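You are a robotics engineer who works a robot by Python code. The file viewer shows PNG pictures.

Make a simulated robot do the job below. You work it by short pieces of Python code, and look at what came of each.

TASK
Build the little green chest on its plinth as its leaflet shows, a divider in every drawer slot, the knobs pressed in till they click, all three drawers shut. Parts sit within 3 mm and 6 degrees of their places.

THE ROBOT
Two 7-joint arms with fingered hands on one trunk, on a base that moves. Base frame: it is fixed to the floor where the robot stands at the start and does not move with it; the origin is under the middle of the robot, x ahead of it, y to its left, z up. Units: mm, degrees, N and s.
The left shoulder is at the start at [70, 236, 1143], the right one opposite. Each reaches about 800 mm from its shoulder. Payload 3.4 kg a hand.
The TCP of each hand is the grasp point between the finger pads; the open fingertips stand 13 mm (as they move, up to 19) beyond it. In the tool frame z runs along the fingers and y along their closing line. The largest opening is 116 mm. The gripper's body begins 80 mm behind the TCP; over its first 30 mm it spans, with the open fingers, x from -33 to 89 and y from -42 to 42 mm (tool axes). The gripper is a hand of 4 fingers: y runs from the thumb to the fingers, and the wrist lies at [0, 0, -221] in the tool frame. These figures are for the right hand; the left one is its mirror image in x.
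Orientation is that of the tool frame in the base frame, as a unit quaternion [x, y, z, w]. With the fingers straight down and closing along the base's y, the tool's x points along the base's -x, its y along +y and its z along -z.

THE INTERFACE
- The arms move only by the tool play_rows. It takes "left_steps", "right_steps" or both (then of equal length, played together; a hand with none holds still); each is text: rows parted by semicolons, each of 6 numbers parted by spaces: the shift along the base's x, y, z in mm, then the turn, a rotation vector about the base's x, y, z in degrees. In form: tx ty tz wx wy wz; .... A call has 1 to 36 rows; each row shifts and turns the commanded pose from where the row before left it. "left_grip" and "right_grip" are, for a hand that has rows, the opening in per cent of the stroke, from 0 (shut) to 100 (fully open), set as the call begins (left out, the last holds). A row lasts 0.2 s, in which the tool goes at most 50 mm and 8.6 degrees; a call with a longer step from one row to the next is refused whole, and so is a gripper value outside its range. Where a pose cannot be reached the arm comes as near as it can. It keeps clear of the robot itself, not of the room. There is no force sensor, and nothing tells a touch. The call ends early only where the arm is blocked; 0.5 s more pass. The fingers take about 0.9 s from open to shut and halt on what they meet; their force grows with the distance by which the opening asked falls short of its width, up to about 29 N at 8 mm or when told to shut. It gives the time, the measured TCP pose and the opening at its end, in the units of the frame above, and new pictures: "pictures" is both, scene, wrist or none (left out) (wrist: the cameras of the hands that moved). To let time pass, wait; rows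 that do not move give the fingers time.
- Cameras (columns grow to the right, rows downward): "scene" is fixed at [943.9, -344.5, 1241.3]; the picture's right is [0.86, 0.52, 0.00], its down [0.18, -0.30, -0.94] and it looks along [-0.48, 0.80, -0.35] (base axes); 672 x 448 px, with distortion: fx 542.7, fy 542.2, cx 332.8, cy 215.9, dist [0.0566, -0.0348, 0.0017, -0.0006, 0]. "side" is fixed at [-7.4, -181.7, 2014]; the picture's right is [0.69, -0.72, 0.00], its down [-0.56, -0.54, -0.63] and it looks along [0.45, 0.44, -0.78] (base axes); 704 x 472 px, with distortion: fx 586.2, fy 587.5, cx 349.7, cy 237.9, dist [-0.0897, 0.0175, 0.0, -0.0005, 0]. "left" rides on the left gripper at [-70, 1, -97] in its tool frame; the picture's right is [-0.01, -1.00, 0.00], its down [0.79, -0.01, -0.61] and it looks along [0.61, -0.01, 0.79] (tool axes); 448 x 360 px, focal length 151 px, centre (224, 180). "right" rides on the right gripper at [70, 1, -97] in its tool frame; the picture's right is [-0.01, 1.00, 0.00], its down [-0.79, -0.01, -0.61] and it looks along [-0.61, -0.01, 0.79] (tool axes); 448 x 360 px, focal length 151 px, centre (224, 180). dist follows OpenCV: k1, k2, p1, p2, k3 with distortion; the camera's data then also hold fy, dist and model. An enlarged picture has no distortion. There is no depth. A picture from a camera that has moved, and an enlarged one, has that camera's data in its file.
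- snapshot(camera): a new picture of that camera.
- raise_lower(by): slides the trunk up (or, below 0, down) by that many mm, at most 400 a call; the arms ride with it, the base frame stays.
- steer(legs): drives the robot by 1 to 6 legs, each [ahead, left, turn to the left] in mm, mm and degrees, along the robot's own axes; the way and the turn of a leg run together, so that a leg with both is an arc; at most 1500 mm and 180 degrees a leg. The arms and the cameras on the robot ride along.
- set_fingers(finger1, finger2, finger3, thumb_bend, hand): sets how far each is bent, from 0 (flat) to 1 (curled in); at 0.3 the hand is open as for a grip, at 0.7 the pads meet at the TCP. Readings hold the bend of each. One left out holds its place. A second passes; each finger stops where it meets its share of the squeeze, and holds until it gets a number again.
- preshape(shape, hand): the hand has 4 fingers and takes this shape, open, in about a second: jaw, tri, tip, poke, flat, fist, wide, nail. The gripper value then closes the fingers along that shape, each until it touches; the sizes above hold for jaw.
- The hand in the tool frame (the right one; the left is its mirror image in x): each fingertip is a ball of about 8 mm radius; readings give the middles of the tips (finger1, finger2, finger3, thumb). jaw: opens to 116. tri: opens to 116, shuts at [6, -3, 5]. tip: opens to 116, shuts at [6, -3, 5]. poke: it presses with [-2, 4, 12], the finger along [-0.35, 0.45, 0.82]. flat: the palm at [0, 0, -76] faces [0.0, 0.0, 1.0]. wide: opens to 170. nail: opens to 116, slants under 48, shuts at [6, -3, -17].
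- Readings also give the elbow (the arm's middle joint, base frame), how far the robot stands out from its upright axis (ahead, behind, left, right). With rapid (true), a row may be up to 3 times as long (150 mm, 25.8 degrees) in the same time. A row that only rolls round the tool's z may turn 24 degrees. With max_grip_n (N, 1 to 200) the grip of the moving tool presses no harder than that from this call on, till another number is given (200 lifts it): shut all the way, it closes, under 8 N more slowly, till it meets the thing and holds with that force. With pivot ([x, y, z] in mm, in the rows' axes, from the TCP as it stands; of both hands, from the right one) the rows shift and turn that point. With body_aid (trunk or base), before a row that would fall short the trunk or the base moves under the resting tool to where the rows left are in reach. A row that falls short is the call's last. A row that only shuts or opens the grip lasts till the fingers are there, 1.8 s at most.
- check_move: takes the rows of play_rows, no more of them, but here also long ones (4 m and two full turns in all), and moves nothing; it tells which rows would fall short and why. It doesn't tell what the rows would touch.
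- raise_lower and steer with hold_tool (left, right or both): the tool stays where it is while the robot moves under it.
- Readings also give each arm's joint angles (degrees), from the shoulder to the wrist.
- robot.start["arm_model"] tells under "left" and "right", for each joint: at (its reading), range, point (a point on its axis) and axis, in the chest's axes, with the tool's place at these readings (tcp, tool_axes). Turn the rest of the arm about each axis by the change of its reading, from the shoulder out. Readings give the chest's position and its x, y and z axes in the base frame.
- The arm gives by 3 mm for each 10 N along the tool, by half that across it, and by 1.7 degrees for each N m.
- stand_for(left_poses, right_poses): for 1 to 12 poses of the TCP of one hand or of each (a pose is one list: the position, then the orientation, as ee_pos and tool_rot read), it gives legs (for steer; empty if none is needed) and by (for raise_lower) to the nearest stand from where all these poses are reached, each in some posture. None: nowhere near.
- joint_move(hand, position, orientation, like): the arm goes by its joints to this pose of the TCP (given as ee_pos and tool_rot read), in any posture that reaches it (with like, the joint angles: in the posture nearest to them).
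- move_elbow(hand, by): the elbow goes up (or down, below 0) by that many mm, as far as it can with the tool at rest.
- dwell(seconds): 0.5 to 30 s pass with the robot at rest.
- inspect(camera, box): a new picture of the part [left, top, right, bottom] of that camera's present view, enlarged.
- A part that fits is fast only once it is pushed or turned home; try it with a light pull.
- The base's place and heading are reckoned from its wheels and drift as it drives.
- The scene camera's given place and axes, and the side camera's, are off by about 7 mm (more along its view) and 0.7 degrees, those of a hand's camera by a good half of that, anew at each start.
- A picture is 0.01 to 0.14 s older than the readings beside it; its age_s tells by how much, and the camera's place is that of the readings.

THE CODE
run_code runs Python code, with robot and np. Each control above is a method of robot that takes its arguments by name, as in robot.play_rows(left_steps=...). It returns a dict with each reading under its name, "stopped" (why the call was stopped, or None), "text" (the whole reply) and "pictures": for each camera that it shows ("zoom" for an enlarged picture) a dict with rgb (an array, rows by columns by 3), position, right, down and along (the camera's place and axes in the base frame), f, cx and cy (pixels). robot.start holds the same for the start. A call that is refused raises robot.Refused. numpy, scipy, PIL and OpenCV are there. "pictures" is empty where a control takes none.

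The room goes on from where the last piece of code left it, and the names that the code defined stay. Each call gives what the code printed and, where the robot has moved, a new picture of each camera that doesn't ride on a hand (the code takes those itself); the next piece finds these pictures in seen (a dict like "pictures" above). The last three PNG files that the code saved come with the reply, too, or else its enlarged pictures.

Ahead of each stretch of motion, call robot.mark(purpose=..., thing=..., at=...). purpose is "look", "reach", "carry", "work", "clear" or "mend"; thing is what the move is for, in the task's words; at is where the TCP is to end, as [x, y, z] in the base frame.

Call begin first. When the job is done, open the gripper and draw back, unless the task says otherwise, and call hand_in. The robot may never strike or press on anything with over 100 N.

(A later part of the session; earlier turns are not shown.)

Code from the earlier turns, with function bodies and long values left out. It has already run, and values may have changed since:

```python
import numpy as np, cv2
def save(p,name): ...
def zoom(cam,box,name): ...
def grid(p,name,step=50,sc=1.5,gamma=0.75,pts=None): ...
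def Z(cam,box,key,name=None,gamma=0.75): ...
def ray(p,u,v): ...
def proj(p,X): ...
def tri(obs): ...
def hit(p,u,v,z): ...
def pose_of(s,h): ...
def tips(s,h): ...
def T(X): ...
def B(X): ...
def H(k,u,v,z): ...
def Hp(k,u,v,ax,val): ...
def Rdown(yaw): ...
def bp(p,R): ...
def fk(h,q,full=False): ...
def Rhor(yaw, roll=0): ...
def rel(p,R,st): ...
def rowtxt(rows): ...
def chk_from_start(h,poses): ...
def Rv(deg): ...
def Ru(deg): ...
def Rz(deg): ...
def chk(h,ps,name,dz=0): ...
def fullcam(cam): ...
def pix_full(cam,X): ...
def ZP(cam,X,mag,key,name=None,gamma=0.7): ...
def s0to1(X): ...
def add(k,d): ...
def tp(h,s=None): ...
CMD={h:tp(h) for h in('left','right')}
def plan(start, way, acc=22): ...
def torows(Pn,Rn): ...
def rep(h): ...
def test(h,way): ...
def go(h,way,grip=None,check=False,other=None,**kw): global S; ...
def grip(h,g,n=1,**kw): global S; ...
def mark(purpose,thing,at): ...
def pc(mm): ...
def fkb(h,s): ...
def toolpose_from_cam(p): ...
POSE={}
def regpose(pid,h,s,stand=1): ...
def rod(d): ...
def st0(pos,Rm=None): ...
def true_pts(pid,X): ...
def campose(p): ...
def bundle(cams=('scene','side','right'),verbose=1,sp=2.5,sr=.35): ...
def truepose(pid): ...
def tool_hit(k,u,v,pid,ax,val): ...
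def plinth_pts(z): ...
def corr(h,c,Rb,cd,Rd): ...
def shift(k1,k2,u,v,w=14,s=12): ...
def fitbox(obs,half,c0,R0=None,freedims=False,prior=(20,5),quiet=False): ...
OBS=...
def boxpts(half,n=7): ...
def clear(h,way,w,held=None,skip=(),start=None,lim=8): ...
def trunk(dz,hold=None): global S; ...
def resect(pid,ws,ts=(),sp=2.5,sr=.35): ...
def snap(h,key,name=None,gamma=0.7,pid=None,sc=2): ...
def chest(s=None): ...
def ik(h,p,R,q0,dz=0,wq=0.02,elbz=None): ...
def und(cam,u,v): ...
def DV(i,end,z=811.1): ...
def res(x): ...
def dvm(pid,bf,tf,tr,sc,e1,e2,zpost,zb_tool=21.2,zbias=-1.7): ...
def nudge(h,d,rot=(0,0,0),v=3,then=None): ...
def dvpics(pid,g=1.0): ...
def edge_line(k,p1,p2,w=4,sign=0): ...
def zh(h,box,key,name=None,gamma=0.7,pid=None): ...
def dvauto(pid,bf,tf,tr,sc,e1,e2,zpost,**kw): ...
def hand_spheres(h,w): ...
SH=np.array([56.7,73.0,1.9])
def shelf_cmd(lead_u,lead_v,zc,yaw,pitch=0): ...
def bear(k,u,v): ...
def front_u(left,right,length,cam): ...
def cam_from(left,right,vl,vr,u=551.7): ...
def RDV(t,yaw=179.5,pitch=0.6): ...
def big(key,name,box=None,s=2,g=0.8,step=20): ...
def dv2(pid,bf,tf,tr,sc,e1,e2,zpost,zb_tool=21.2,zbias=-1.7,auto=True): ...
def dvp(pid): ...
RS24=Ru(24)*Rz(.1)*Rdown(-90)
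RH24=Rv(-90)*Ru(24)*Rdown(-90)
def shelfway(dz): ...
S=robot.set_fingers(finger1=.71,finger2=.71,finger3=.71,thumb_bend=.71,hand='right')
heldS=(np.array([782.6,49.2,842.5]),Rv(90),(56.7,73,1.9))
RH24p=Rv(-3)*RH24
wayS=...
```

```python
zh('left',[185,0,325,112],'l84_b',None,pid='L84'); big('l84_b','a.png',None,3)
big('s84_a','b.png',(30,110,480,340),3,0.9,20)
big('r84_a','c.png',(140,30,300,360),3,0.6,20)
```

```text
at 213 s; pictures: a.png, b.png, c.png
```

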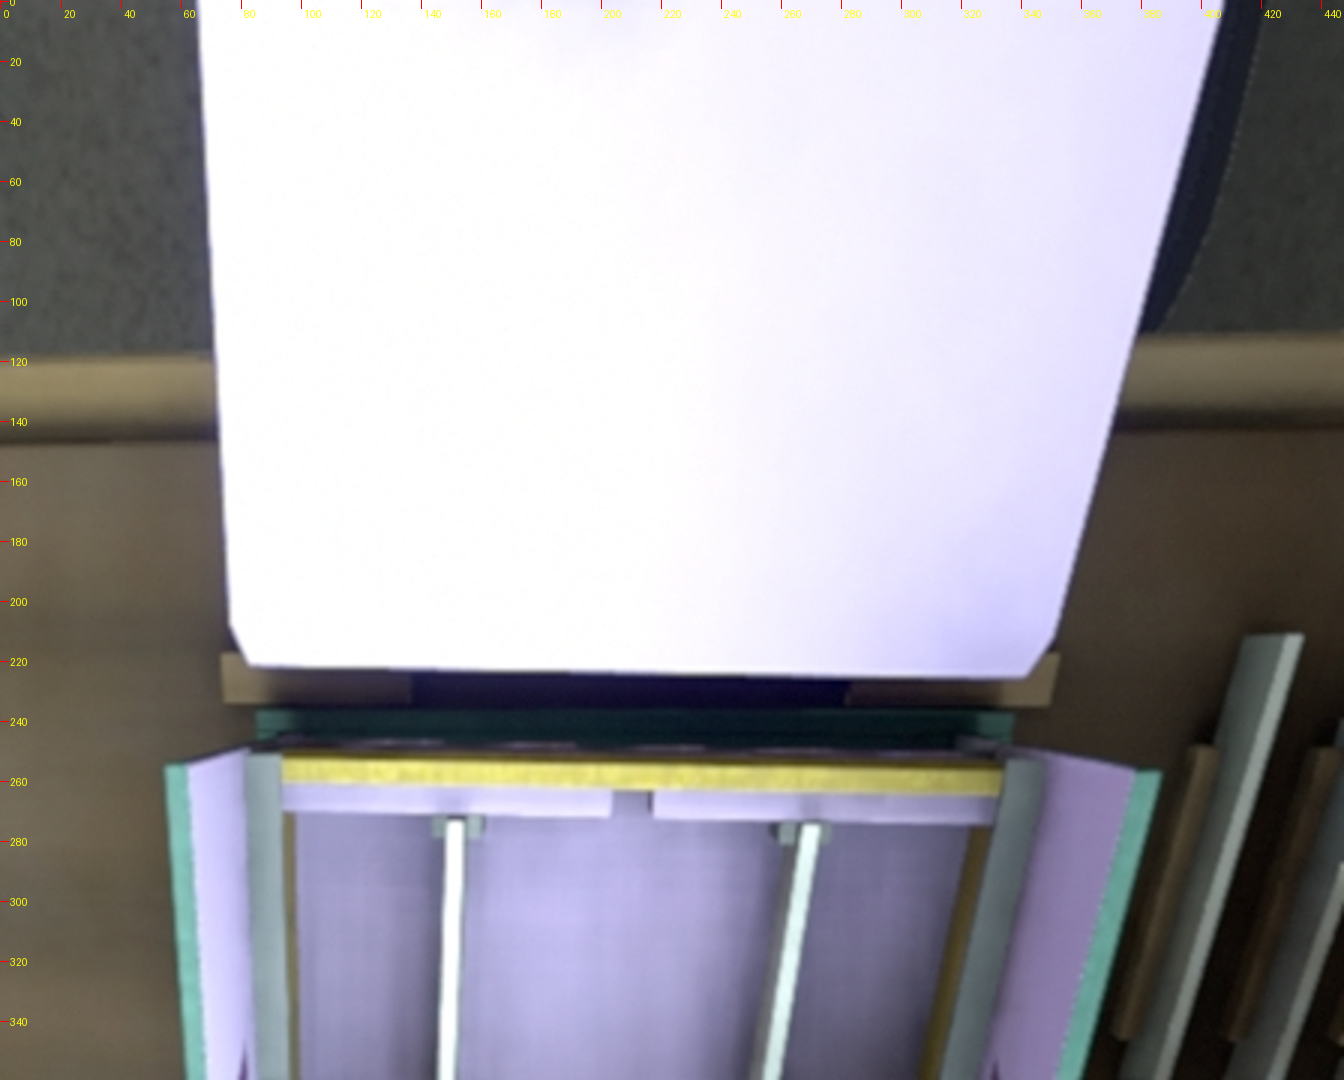

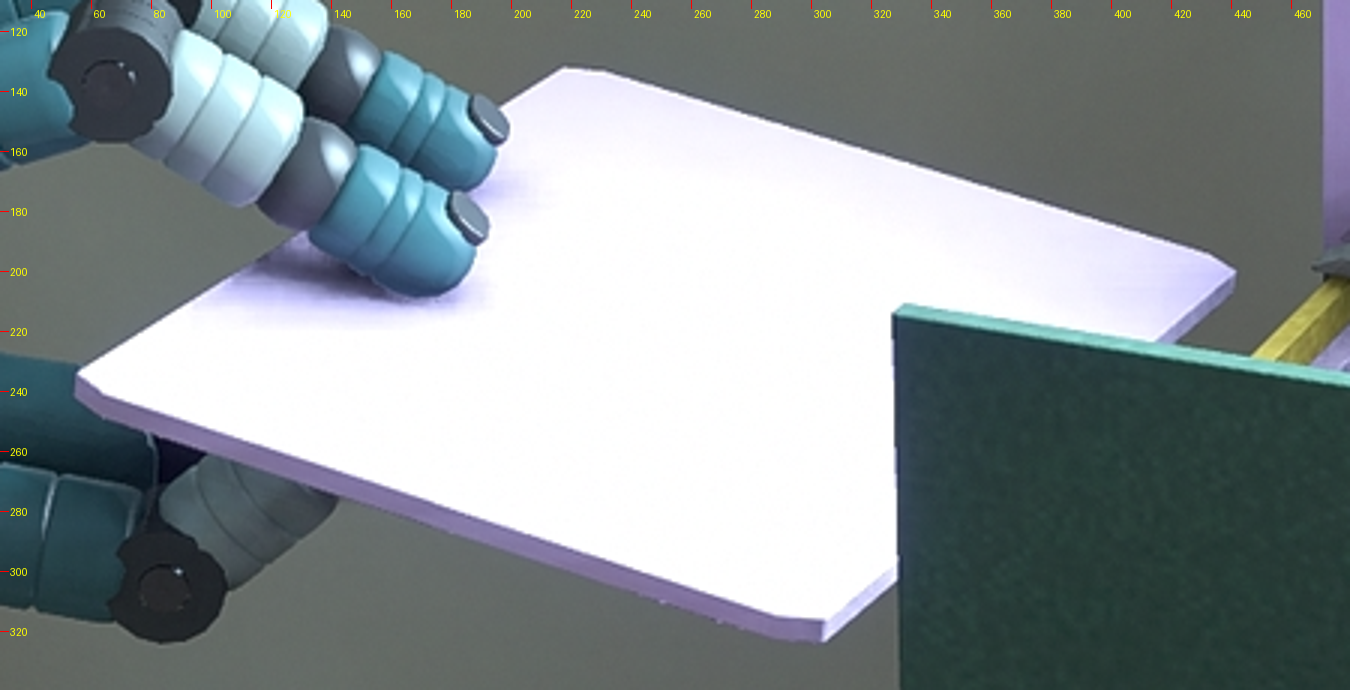

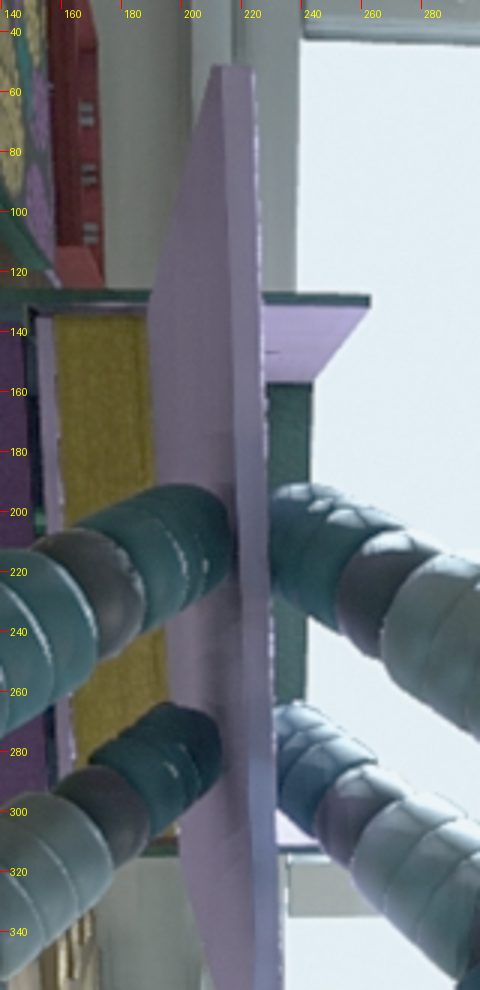

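```python
ws=[('l84_b',u,v,B(np.array(X))) for u,v,X in [(54,254.5,(552,186,924.5)),(62,254.5,(552,190,924.5)),(377.5,255.5,(551.4,337.6,924.5)),(386.5,256,(551.4,341.6,924.5)),(81,250.5,(552,190,876.4)),(93,251,(552,197,876.4)),(335,252.5,(551.4,330.6,876.4)),(348,253,(551.4,337.6,876.4))]]
resect('L84',ws)
ob=[('s84_a',66,242,(None,-1,1)),('s84_a',289,314.5,(None,-1,1)),('s84_a',66,248.5,(None,-1,-1)),('s84_a',289,321.5,(None,-1,-1)),('s84_a',232,133,(None,1,1)),('s84_a',432,194,(None,1,1)),('s84_a',55,233,(-1,None,1)),('s84_a',216,132,(-1,None,1)),('s84_a',441,200,(1,None,1)),('s84_a',304,316,(1,None,1)),('s84_a',304,323,(1,None,-1)),
('l84_b',65.5,5,(None,-1,1)),('l84_b',75.5,205,(None,-1,1)),('l84_b',406,5,(None,1,1)),('l84_b',351.5,210,(None,1,1)),('l84_b',85,221,(1,None,1)),('l84_b',340,225,(1,None,1))]
csh,Rsh_,_=fitbox(ob,SH,(484,263,880),prior=(20,15))
for s in ((1,-1,-1),(1,1,-1),(-1,-1,-1),(-1,1,-1)): print(s,(csh+Rsh_.apply(np.array(s)*SH)).round(1))
for X,uv in (((551.7,337.6,924.5),(471,87)),((551.7,186,924.5),(327,214)),((551.7,330.6,876.4),(467,198))): print(proj('s84_a',B(np.array(X))).round(1),uv)
```

```text
L84 [ 2.02 -0.45 -4.78 -0.02  0.27  0.06] [[0.6, 0.0], [0.6, 0.1], [-0.7, 0.8], [-0.7, 0.4], [-0.7, 0.2], [-0.5, -0.2], [0.6, -0.7], [0.9, -1.1]]
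centre [482.38 262.63 880.5 ] rot [-2.3   8.17 -0.76] dims [113.4 146.    3.8] res [[2, 0], [1, 0], [0, 0], [-1, 0], [0, 0], [0, 0], [-1, 0], [-1, 0], [0, 0], [0, 0], [0, 0], [0, 0], [0, 0], [-1, 0], [-1, 0], [1, 0], [0, 0]]
(1, -1, -1) [537.5 188.7 873.6]
(1, 1, -1) [539.  334.6 867.6]
(-1, -1, -1) [425.2 190.5 889.6]
(-1, 1, -1) [426.8 336.4 883.7]
[471.5  87.2] (471, 87)
[328.  214.5] (327, 214)
[465.7 193.9] (467, 198)
at 213 s; pictures: none, as the robot has not moved
```

```python
CMD0=CMD['right']
a=shelf_cmd(546,263.5,881.3,0.25); print(a[0])
b=shelf_cmd(628,263.8,879,0.25); print(b[0])
test('right',[(a[0],a[1],16),(b[0],b[1],25)])
go('right',[(a[0],a[1],16)],check=True)
def shpics(n):
    regpose('R%d'%n,'right',S)
    ZP('scene',B(np.array([520,262,885.])),4,'s%d_a'%n,None); big('s%d_a'%n,'b.png',(30,110,480,340) if n<87 else (100,90,550,320),3,0.9,20)
    zh('left',[185,0,325,112],'l%d_b'%n,None,pid='L84'); big('l%d_b'%n,'a.png',None,3)
    zh('right',[100,30,350,230],'r%d_a'%n,None,pid='R%d'%n); big('r%d_a'%n,'c.png',(140,30,300,360),3,0.6,20)
shpics(85)
```

```text
[446.83 260.33 879.14]
[528.83 260.63 876.84]
7 rows
every row is in reach
right t 214.9 tcp [447.02 260.79 880.8 ] err [0.19 0.46 1.66] rot err [-0.34  0.08  0.07] w 0.0 q [-10.2, 24.5, -88.8, 67.0, -123.0, -87.6, 135.8] elb [ 289.  -16. 1080.] chest z 1337.1
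at 215 s; pictures: scene, side, b.png, a.png, c.png
```

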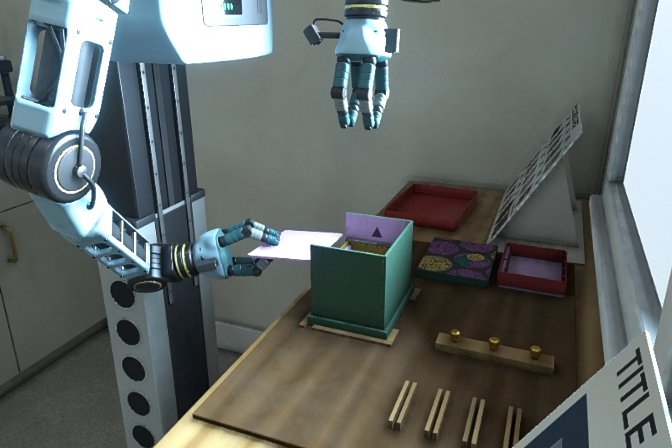

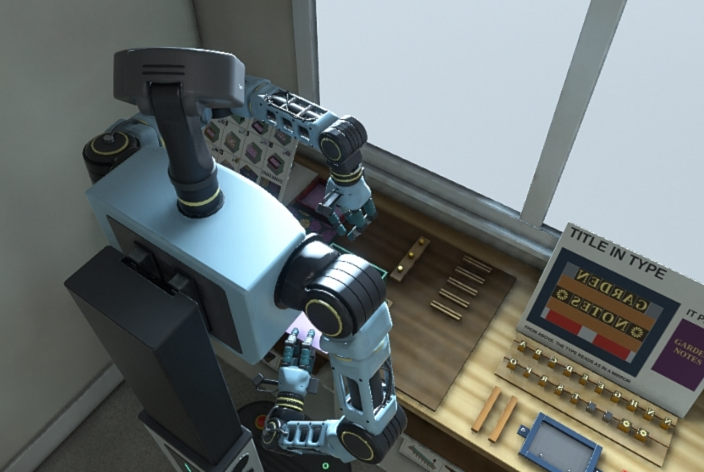

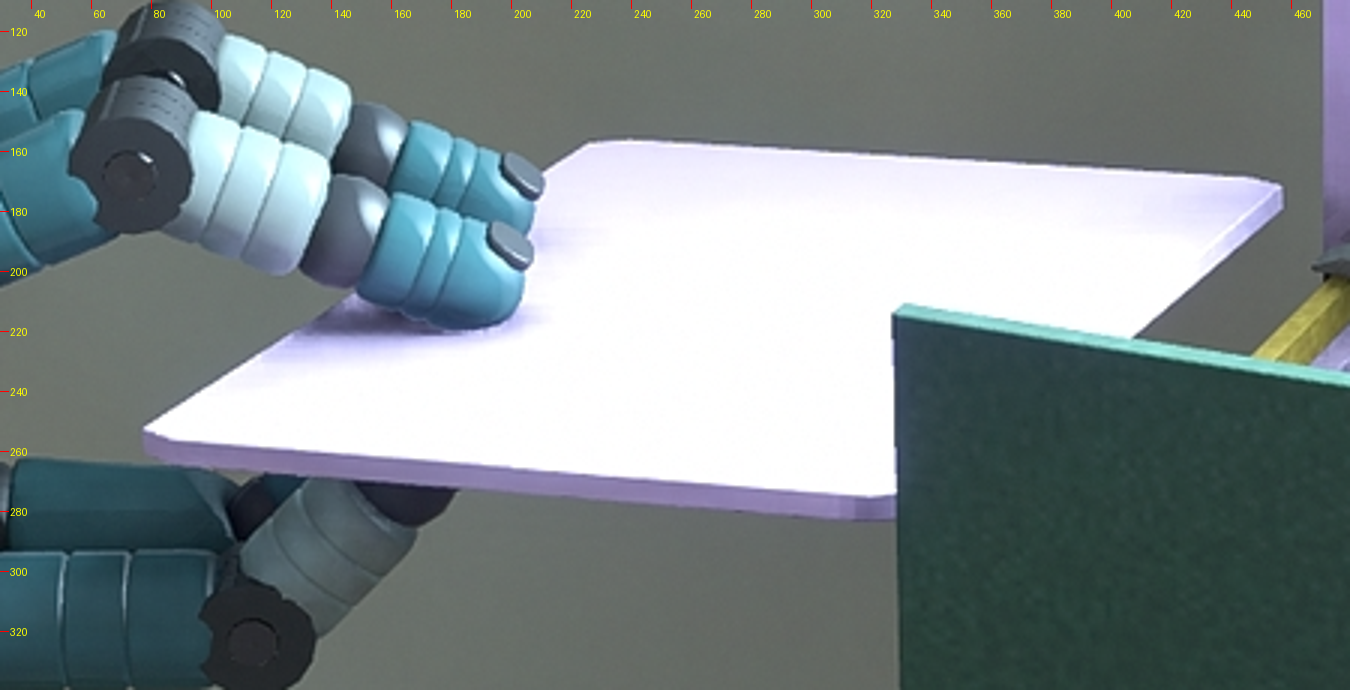

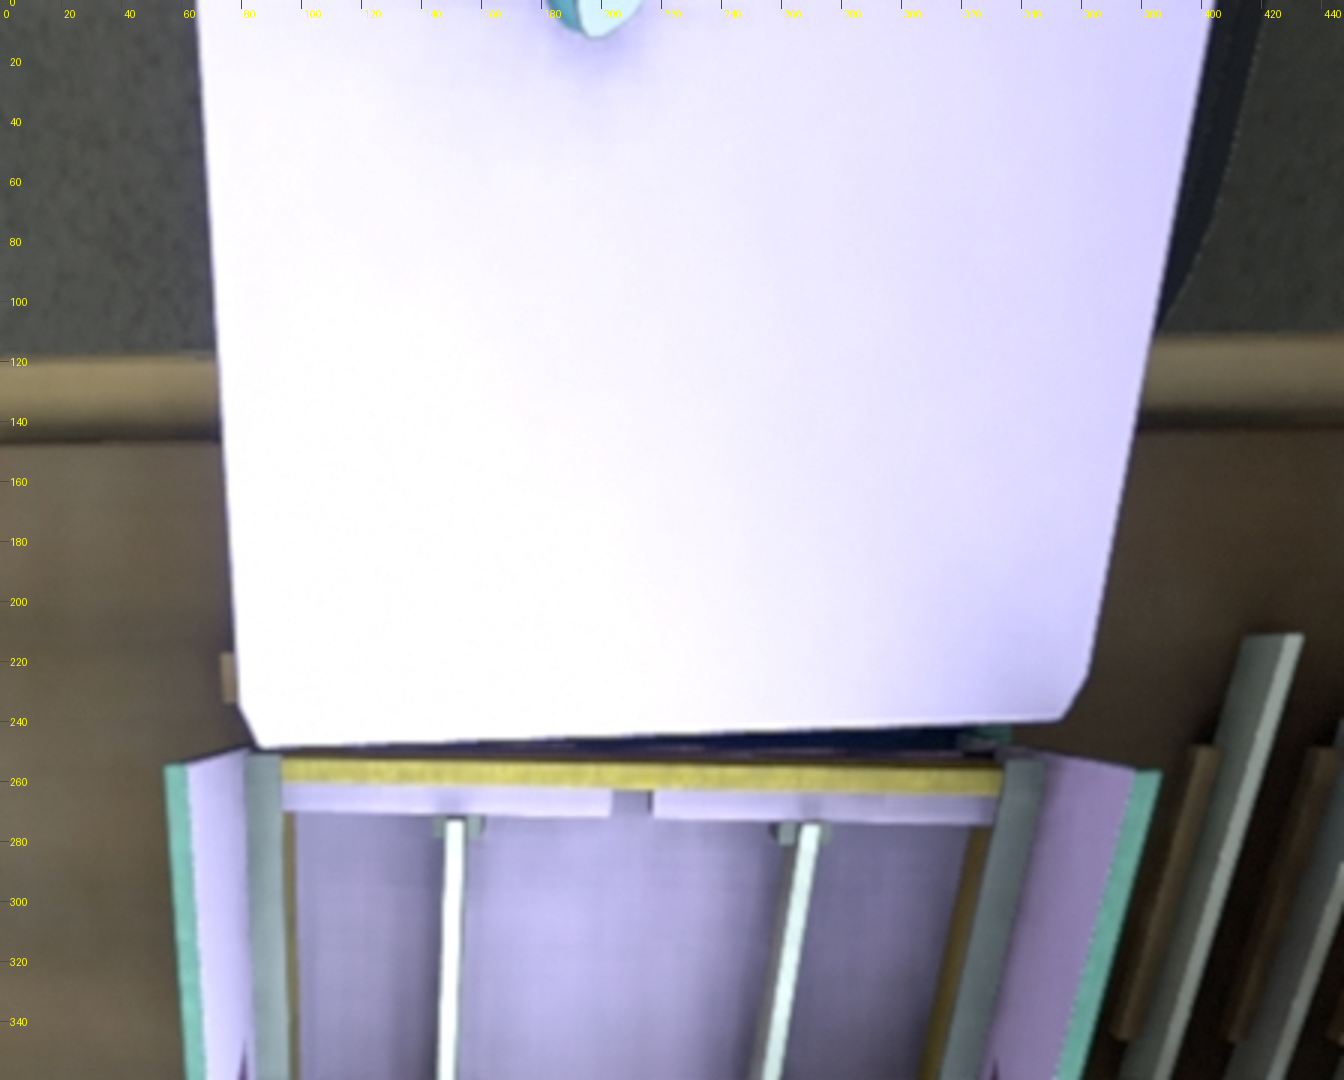

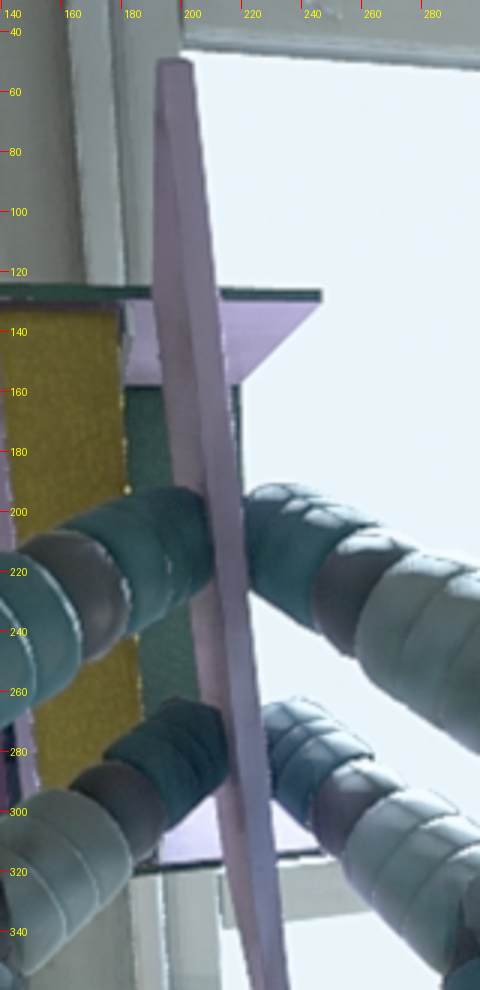

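```python
print(POSE['R83']['s']['right_fingertips'],POSE['R83']['s']['right_bend']); print(POSE['R84']['s']['right_fingertips'],POSE['R84']['s']['right_bend']); print(S['right_fingertips'],S['right_bend'])
k='s85_a'; l='l85_b'
ob=[(k,88,255.3,(None,-1,1)),(k,315,275,(None,-1,1)),(k,88,262.5,(None,-1,-1)),(k,315,282.3,(None,-1,-1)),(k,242,155.7,(None,1,1)),(k,446,168.5,(None,1,1)),(k,77,252,(-1,None,1)),(k,225,157,(-1,None,1)),(k,457,171,(1,None,1)),(k,457,178.5,(1,None,-1)),(k,408,221,(1,None,-1)),
(l,65,5,(None,-1,1)),(l,78.5,232,(None,-1,1)),(l,404,5,(None,1,1)),(l,362.5,222,(None,1,1)),(l,88,248.5,(1,None,1)),(l,352,239.3,(1,None,1))]
csh,Rsh_,_=fitbox(ob,SH,(490,263,882),prior=(20,15))
for s in ((1,-1,-1),(1,1,-1),(-1,-1,-1),(-1,1,-1)): print(s,(csh+Rsh_.apply(np.array(s)*SH)).round(1))
zh('right',[100,30,350,230],'r85_b',None,pid='R85'); big('r85_b','c.png',None,2,0.6,20)
```

```text
[[18.6, 8.3, 4.5], [-19.4, 7.8, 4.7], [-19.2, -9.1, 3.6], [18.9, -6.1, 3.5]] [0.7, 0.7, 0.7, 0.71]
[[18.9, 9.5, 3.8], [-19.4, 7.9, 2.8], [-18.9, -9.1, 2.6], [18.9, -6.1, 3.5]] [0.69, 0.71, 0.7, 0.71]
[[19.5, 5.8, 4.2], [-19.0, 8.2, 6.3], [-19.5, -8.1, 4.1], [18.9, -8.7, 4.3]] [0.71, 0.7, 0.7, 0.68]
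centre [491.38 263.99 884.21] rot [-4.4  -3.95  2.03] dims [113.4 146.    3.8] res [[1, 0], [1, 0], [-1, 0], [-1, 0], [1, 0], [0, 0], [-1, 0], [0, 0], [0, 0], [-1, 0], [0, 0], [0, 0], [1, 0], [-1, 0], [0, 0], [1, 0], [0, 0]]
(1, -1, -1) [550.4 193.3 891.8]
(1, 1, -1) [545.7 338.7 880.5]
(-1, -1, -1) [437.4 189.  884.2]
(-1, 1, -1) [432.6 334.4 872.8]
at 215 s; pictures: c.png
```

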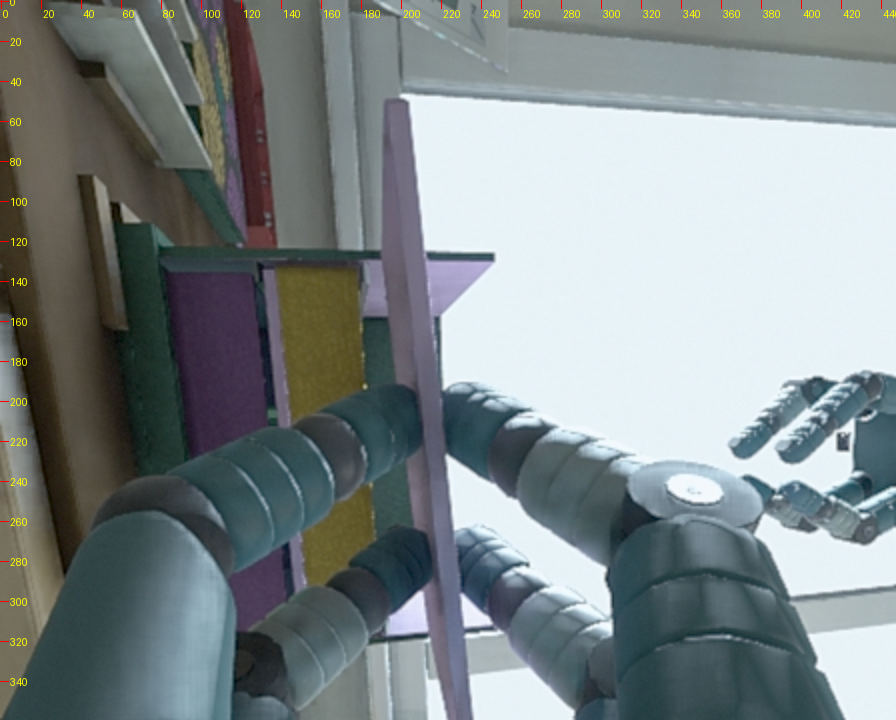

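```python
CMD0=CMD['right']
a=shelf_cmd(547,263.6,883.5,0.25,-1.5); print(a[0])
go('right',[(a[0],a[1],8)],check=True)
shpics(86); print(S['right_fingertips'],S['right_bend'])
```

```text
[445.5  261.36 878.65]
right t 216.1 tcp [445.03 261.01 879.7 ] err [-0.47 -0.35  1.05] rot err [-0.34  0.15  0.07] w 0.0 q [-10.9, 23.0, -88.6, 66.1, -121.5, -88.9, 139.7] elb [ 287.   -8. 1078.] chest z 1337.1 
[[19.5, 5.8, 4.2], [-19.0, 8.2, 6.3], [-19.5, -8.1, 4.1], [18.9, -8.7, 4.3]] [0.71, 0.69, 0.7, 0.68]
at 216 s; pictures: scene, side, b.png, a.png, c.png
```

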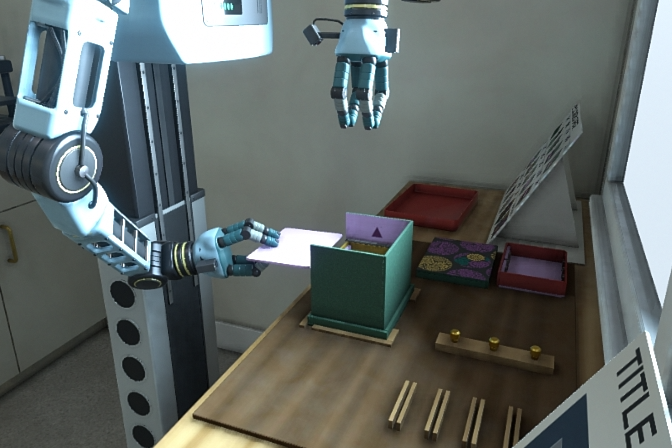

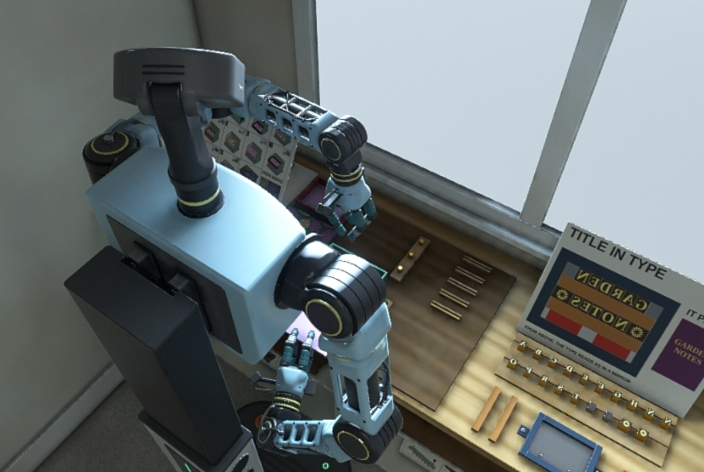

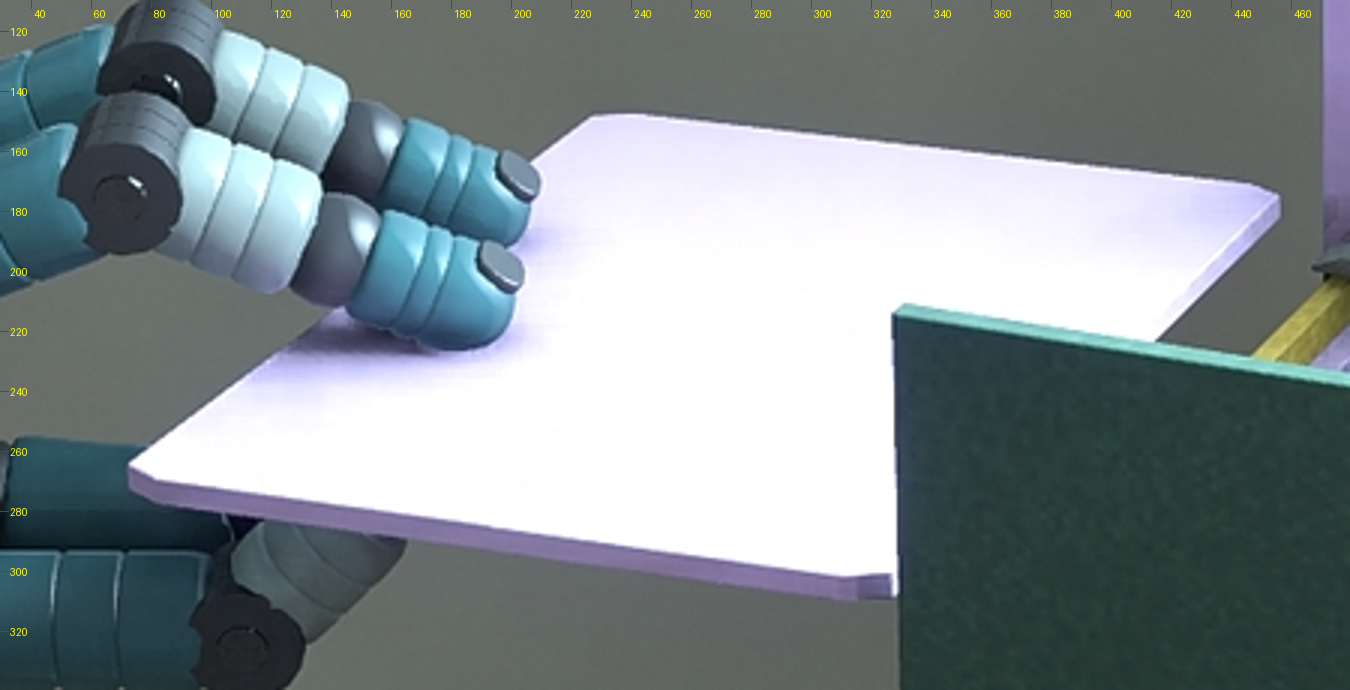

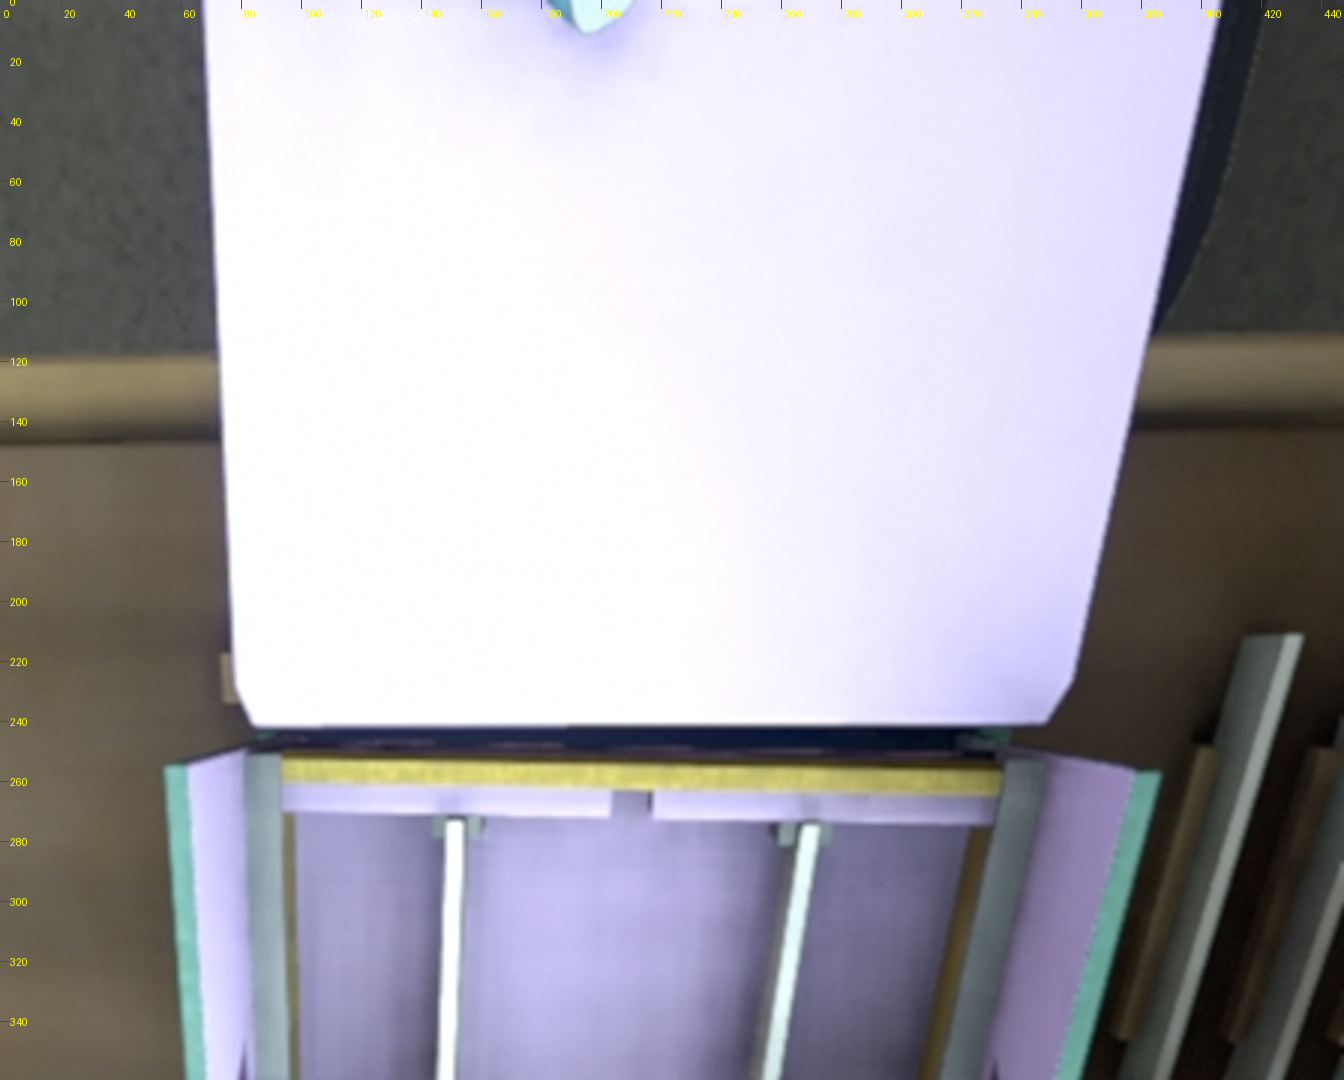

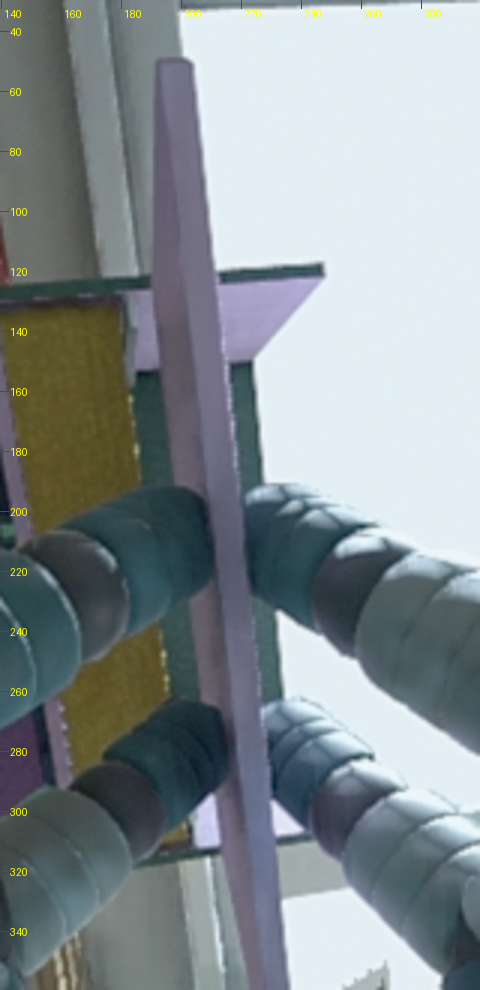

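```python
k='s86_a'; l='l86_b'
ob=[(k,82,269,(None,-1,1)),(k,314,301.5,(None,-1,1)),(k,82,277,(None,-1,-1)),(k,314,309,(None,-1,-1)),(k,243,147,(None,1,1)),(k,446,170,(None,1,1)),(k,72,263.5,(-1,None,1)),(k,227,147.5,(-1,None,1)),(k,456,174,(1,None,1)),(k,456,181.5,(1,None,-1)),(k,414,222.5,(1,None,-1)),(k,326.5,300.5,(1,None,1)),
(l,67.5,5,(None,-1,1)),(l,77.5,226,(None,-1,1)),(l,405.5,5,(None,1,1)),(l,358,224,(None,1,1)),(l,86,241.5,(1,None,1)),(l,347,240.5,(1,None,1))]
csh,Rsh_,_=fitbox(ob,SH,(490,263,882),prior=(20,15))
for s in ((1,-1,-1),(1,1,-1),(-1,-1,-1),(-1,1,-1)): print(s,(csh+Rsh_.apply(np.array(s)*SH)).round(1))
for uv,z in (((81,250.5),876.4),((348,253),876.4),((62,254.5),924.5),((377.5,255.5),924.5),((82.5,350),876.4),((330,350),876.4)): print(H('l86_b',*uv,z).round(1))
```

```text
centre [489.94 263.16 880.87] rot [-0.25 -1.74  0.52] dims [113.4 146.    3.8] res [[1, 0], [1, 0], [0, 0], [-1, 0], [1, 0], [0, 0], [-2, 0], [0, 0], [0, 0], [0, 0], [-1, 0], [0, 0], [0, 0], [0, 0], [-1, 0], [-1, 0], [1, 0], [1, 0]]
(1, -1, -1) [547.3 190.7 881. ]
(1, 1, -1) [546.  336.7 880.4]
(-1, -1, -1) [434.  189.6 877.6]
(-1, 1, -1) [432.7 335.6 876.9]
[551.9 190.4 876.4]
[551.9 337.3 876.4]
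[552.  189.7 924.5]
[551.1 337.8 924.5]
[604.1 188.8 876.4]
[600.4 339.7 876.4]
at 216 s; pictures: none, as the robot has not moved
```

```python
CMD0=CMD['right']
a=shelf_cmd(572,263.9,882.2,0.25,-1.3); print(a[0])
go('right',[(a[0],a[1],9)],check=True)
shpics(87); print(S['right_fingertips'],S['right_bend'])
```

```text
[470.85 262.07 879.03]
right t 217.3 tcp [471.33 262.58 879.6 ] err [0.48 0.51 0.57] rot err [ 0.02 -0.17  0.43] w 0.0 q [-8.6, 23.3, -87.7, 67.2, -120.2, -86.5, 140.9] elb [ 296.   -9. 1078.] chest z 1337.1 
[[19.5, 5.8, 4.2], [-19.0, 8.2, 6.3], [-19.5, -8.1, 4.1], [18.9, -8.7, 4.3]] [0.71, 0.69, 0.7, 0.68]
at 217 s; pictures: scene, side, b.png, a.png, c.png
```

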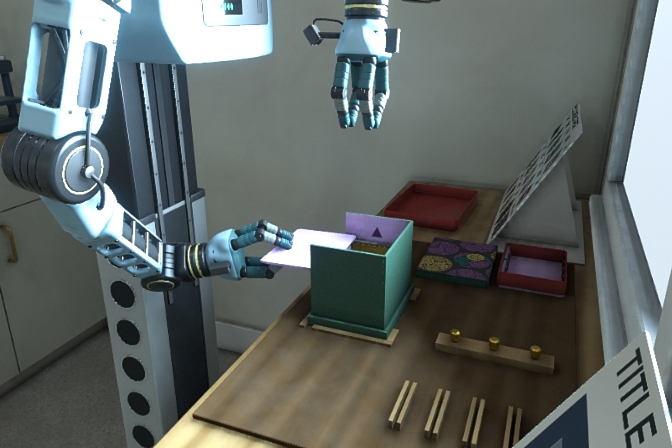

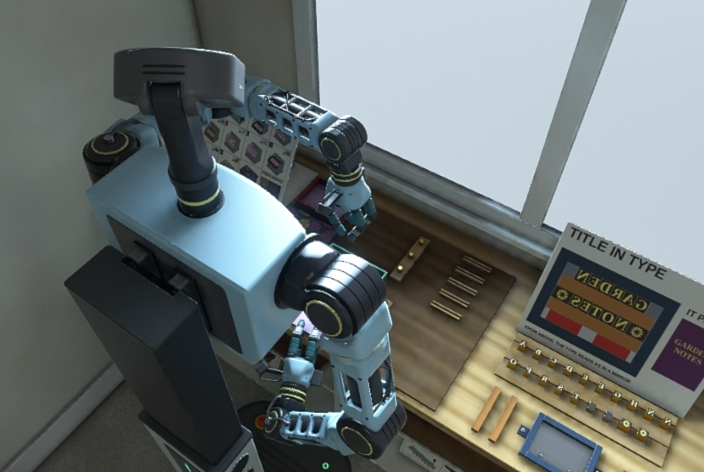

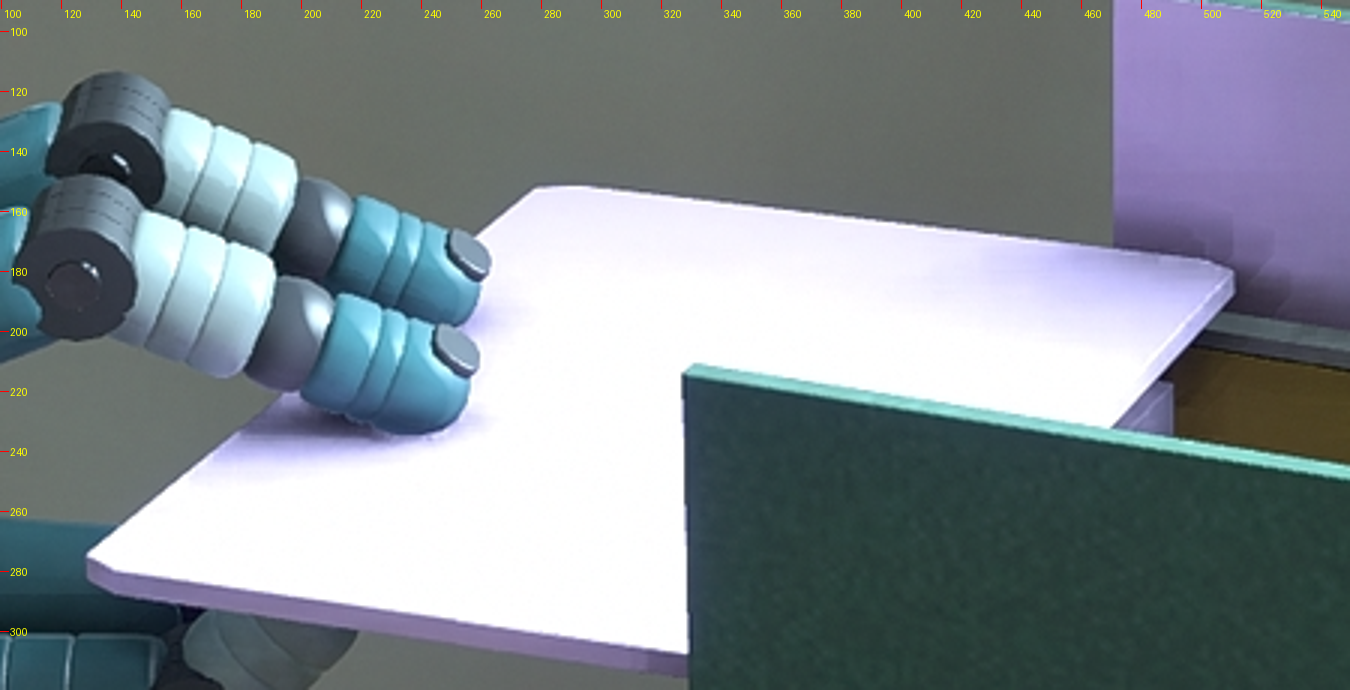

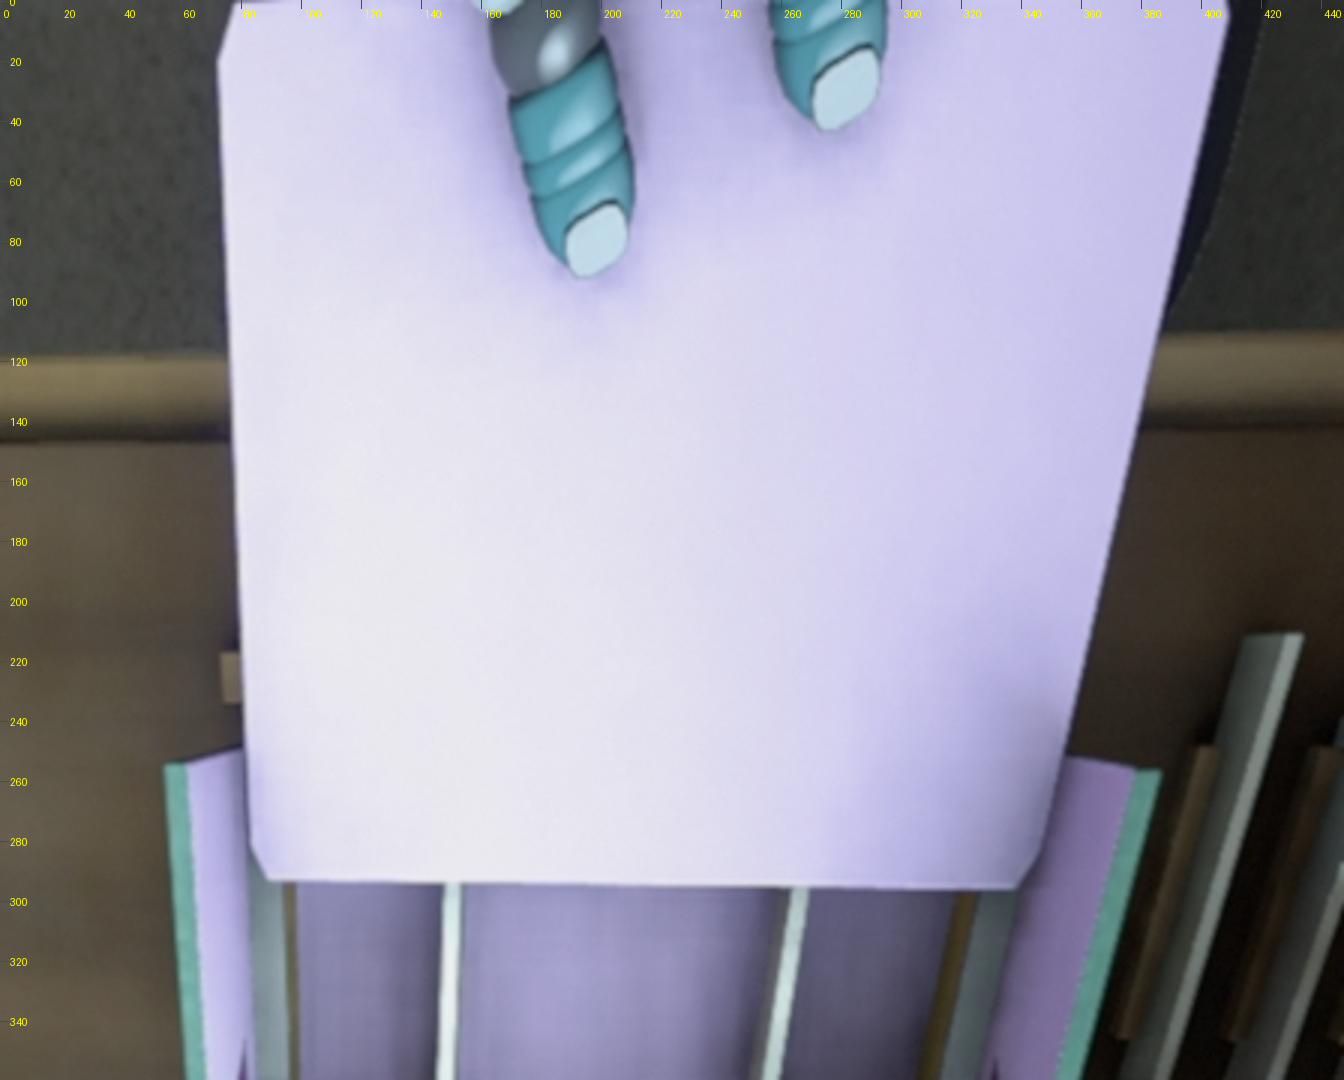

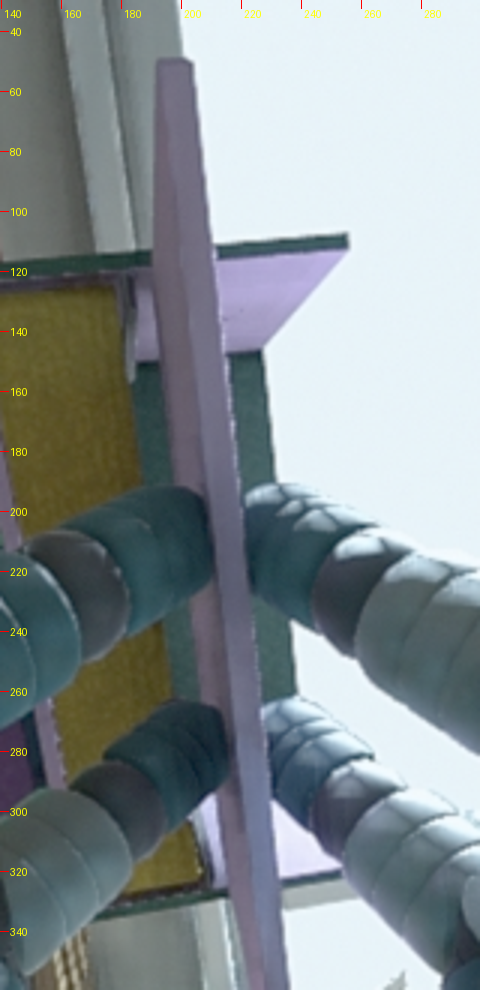

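```python
a=shelf_cmd(617,263.8,880.6,0.25,-0.5); b=shelf_cmd(627,263.8,879.1,0.25,-0.1); print(a[0],b[0])
go('right',[(a[0],a[1],16,5),(b[0],b[1],8)],check=True)
def shpics2(n):
    regpose('R%d'%n,'right',S)
    ZP('scene',B(np.array([560,262,885.])),5,'s%d_a'%n,None); big('s%d_a'%n,'b.png',None,2,0.9,40)
    zh('left',[185,40,325,152],'l%d_b'%n,None,pid='L84'); big('l%d_b'%n,'a.png',None,2)
    zh('right',[100,30,350,230],'r%d_a'%n,None,pid='R%d'%n); big('r%d_a'%n,'c.png',None,2,0.6,20)
shpics2(88); print(S['right_fingertips'],S['right_bend'])
```

```text
[515.82 261.97 878.84] [525.81 261.97 878.05]
right t 218.7 tcp [525.63 261.9  880.4 ] err [-0.17 -0.07  2.35] rot err [-0.45  0.1  -0.02] w 0.0 q [-4.3, 25.1, -85.2, 71.2, -116.4, -79.7, 141.1] elb [ 318.  -17. 1079.] chest z 1337.1 
[[19.5, 5.8, 4.2], [-19.0, 8.2, 6.3], [-18.7, -7.4, 4.9], [18.9, -8.7, 4.3]] [0.71, 0.69, 0.7, 0.68]
at 219 s; pictures: scene, side, b.png, a.png, c.png
```

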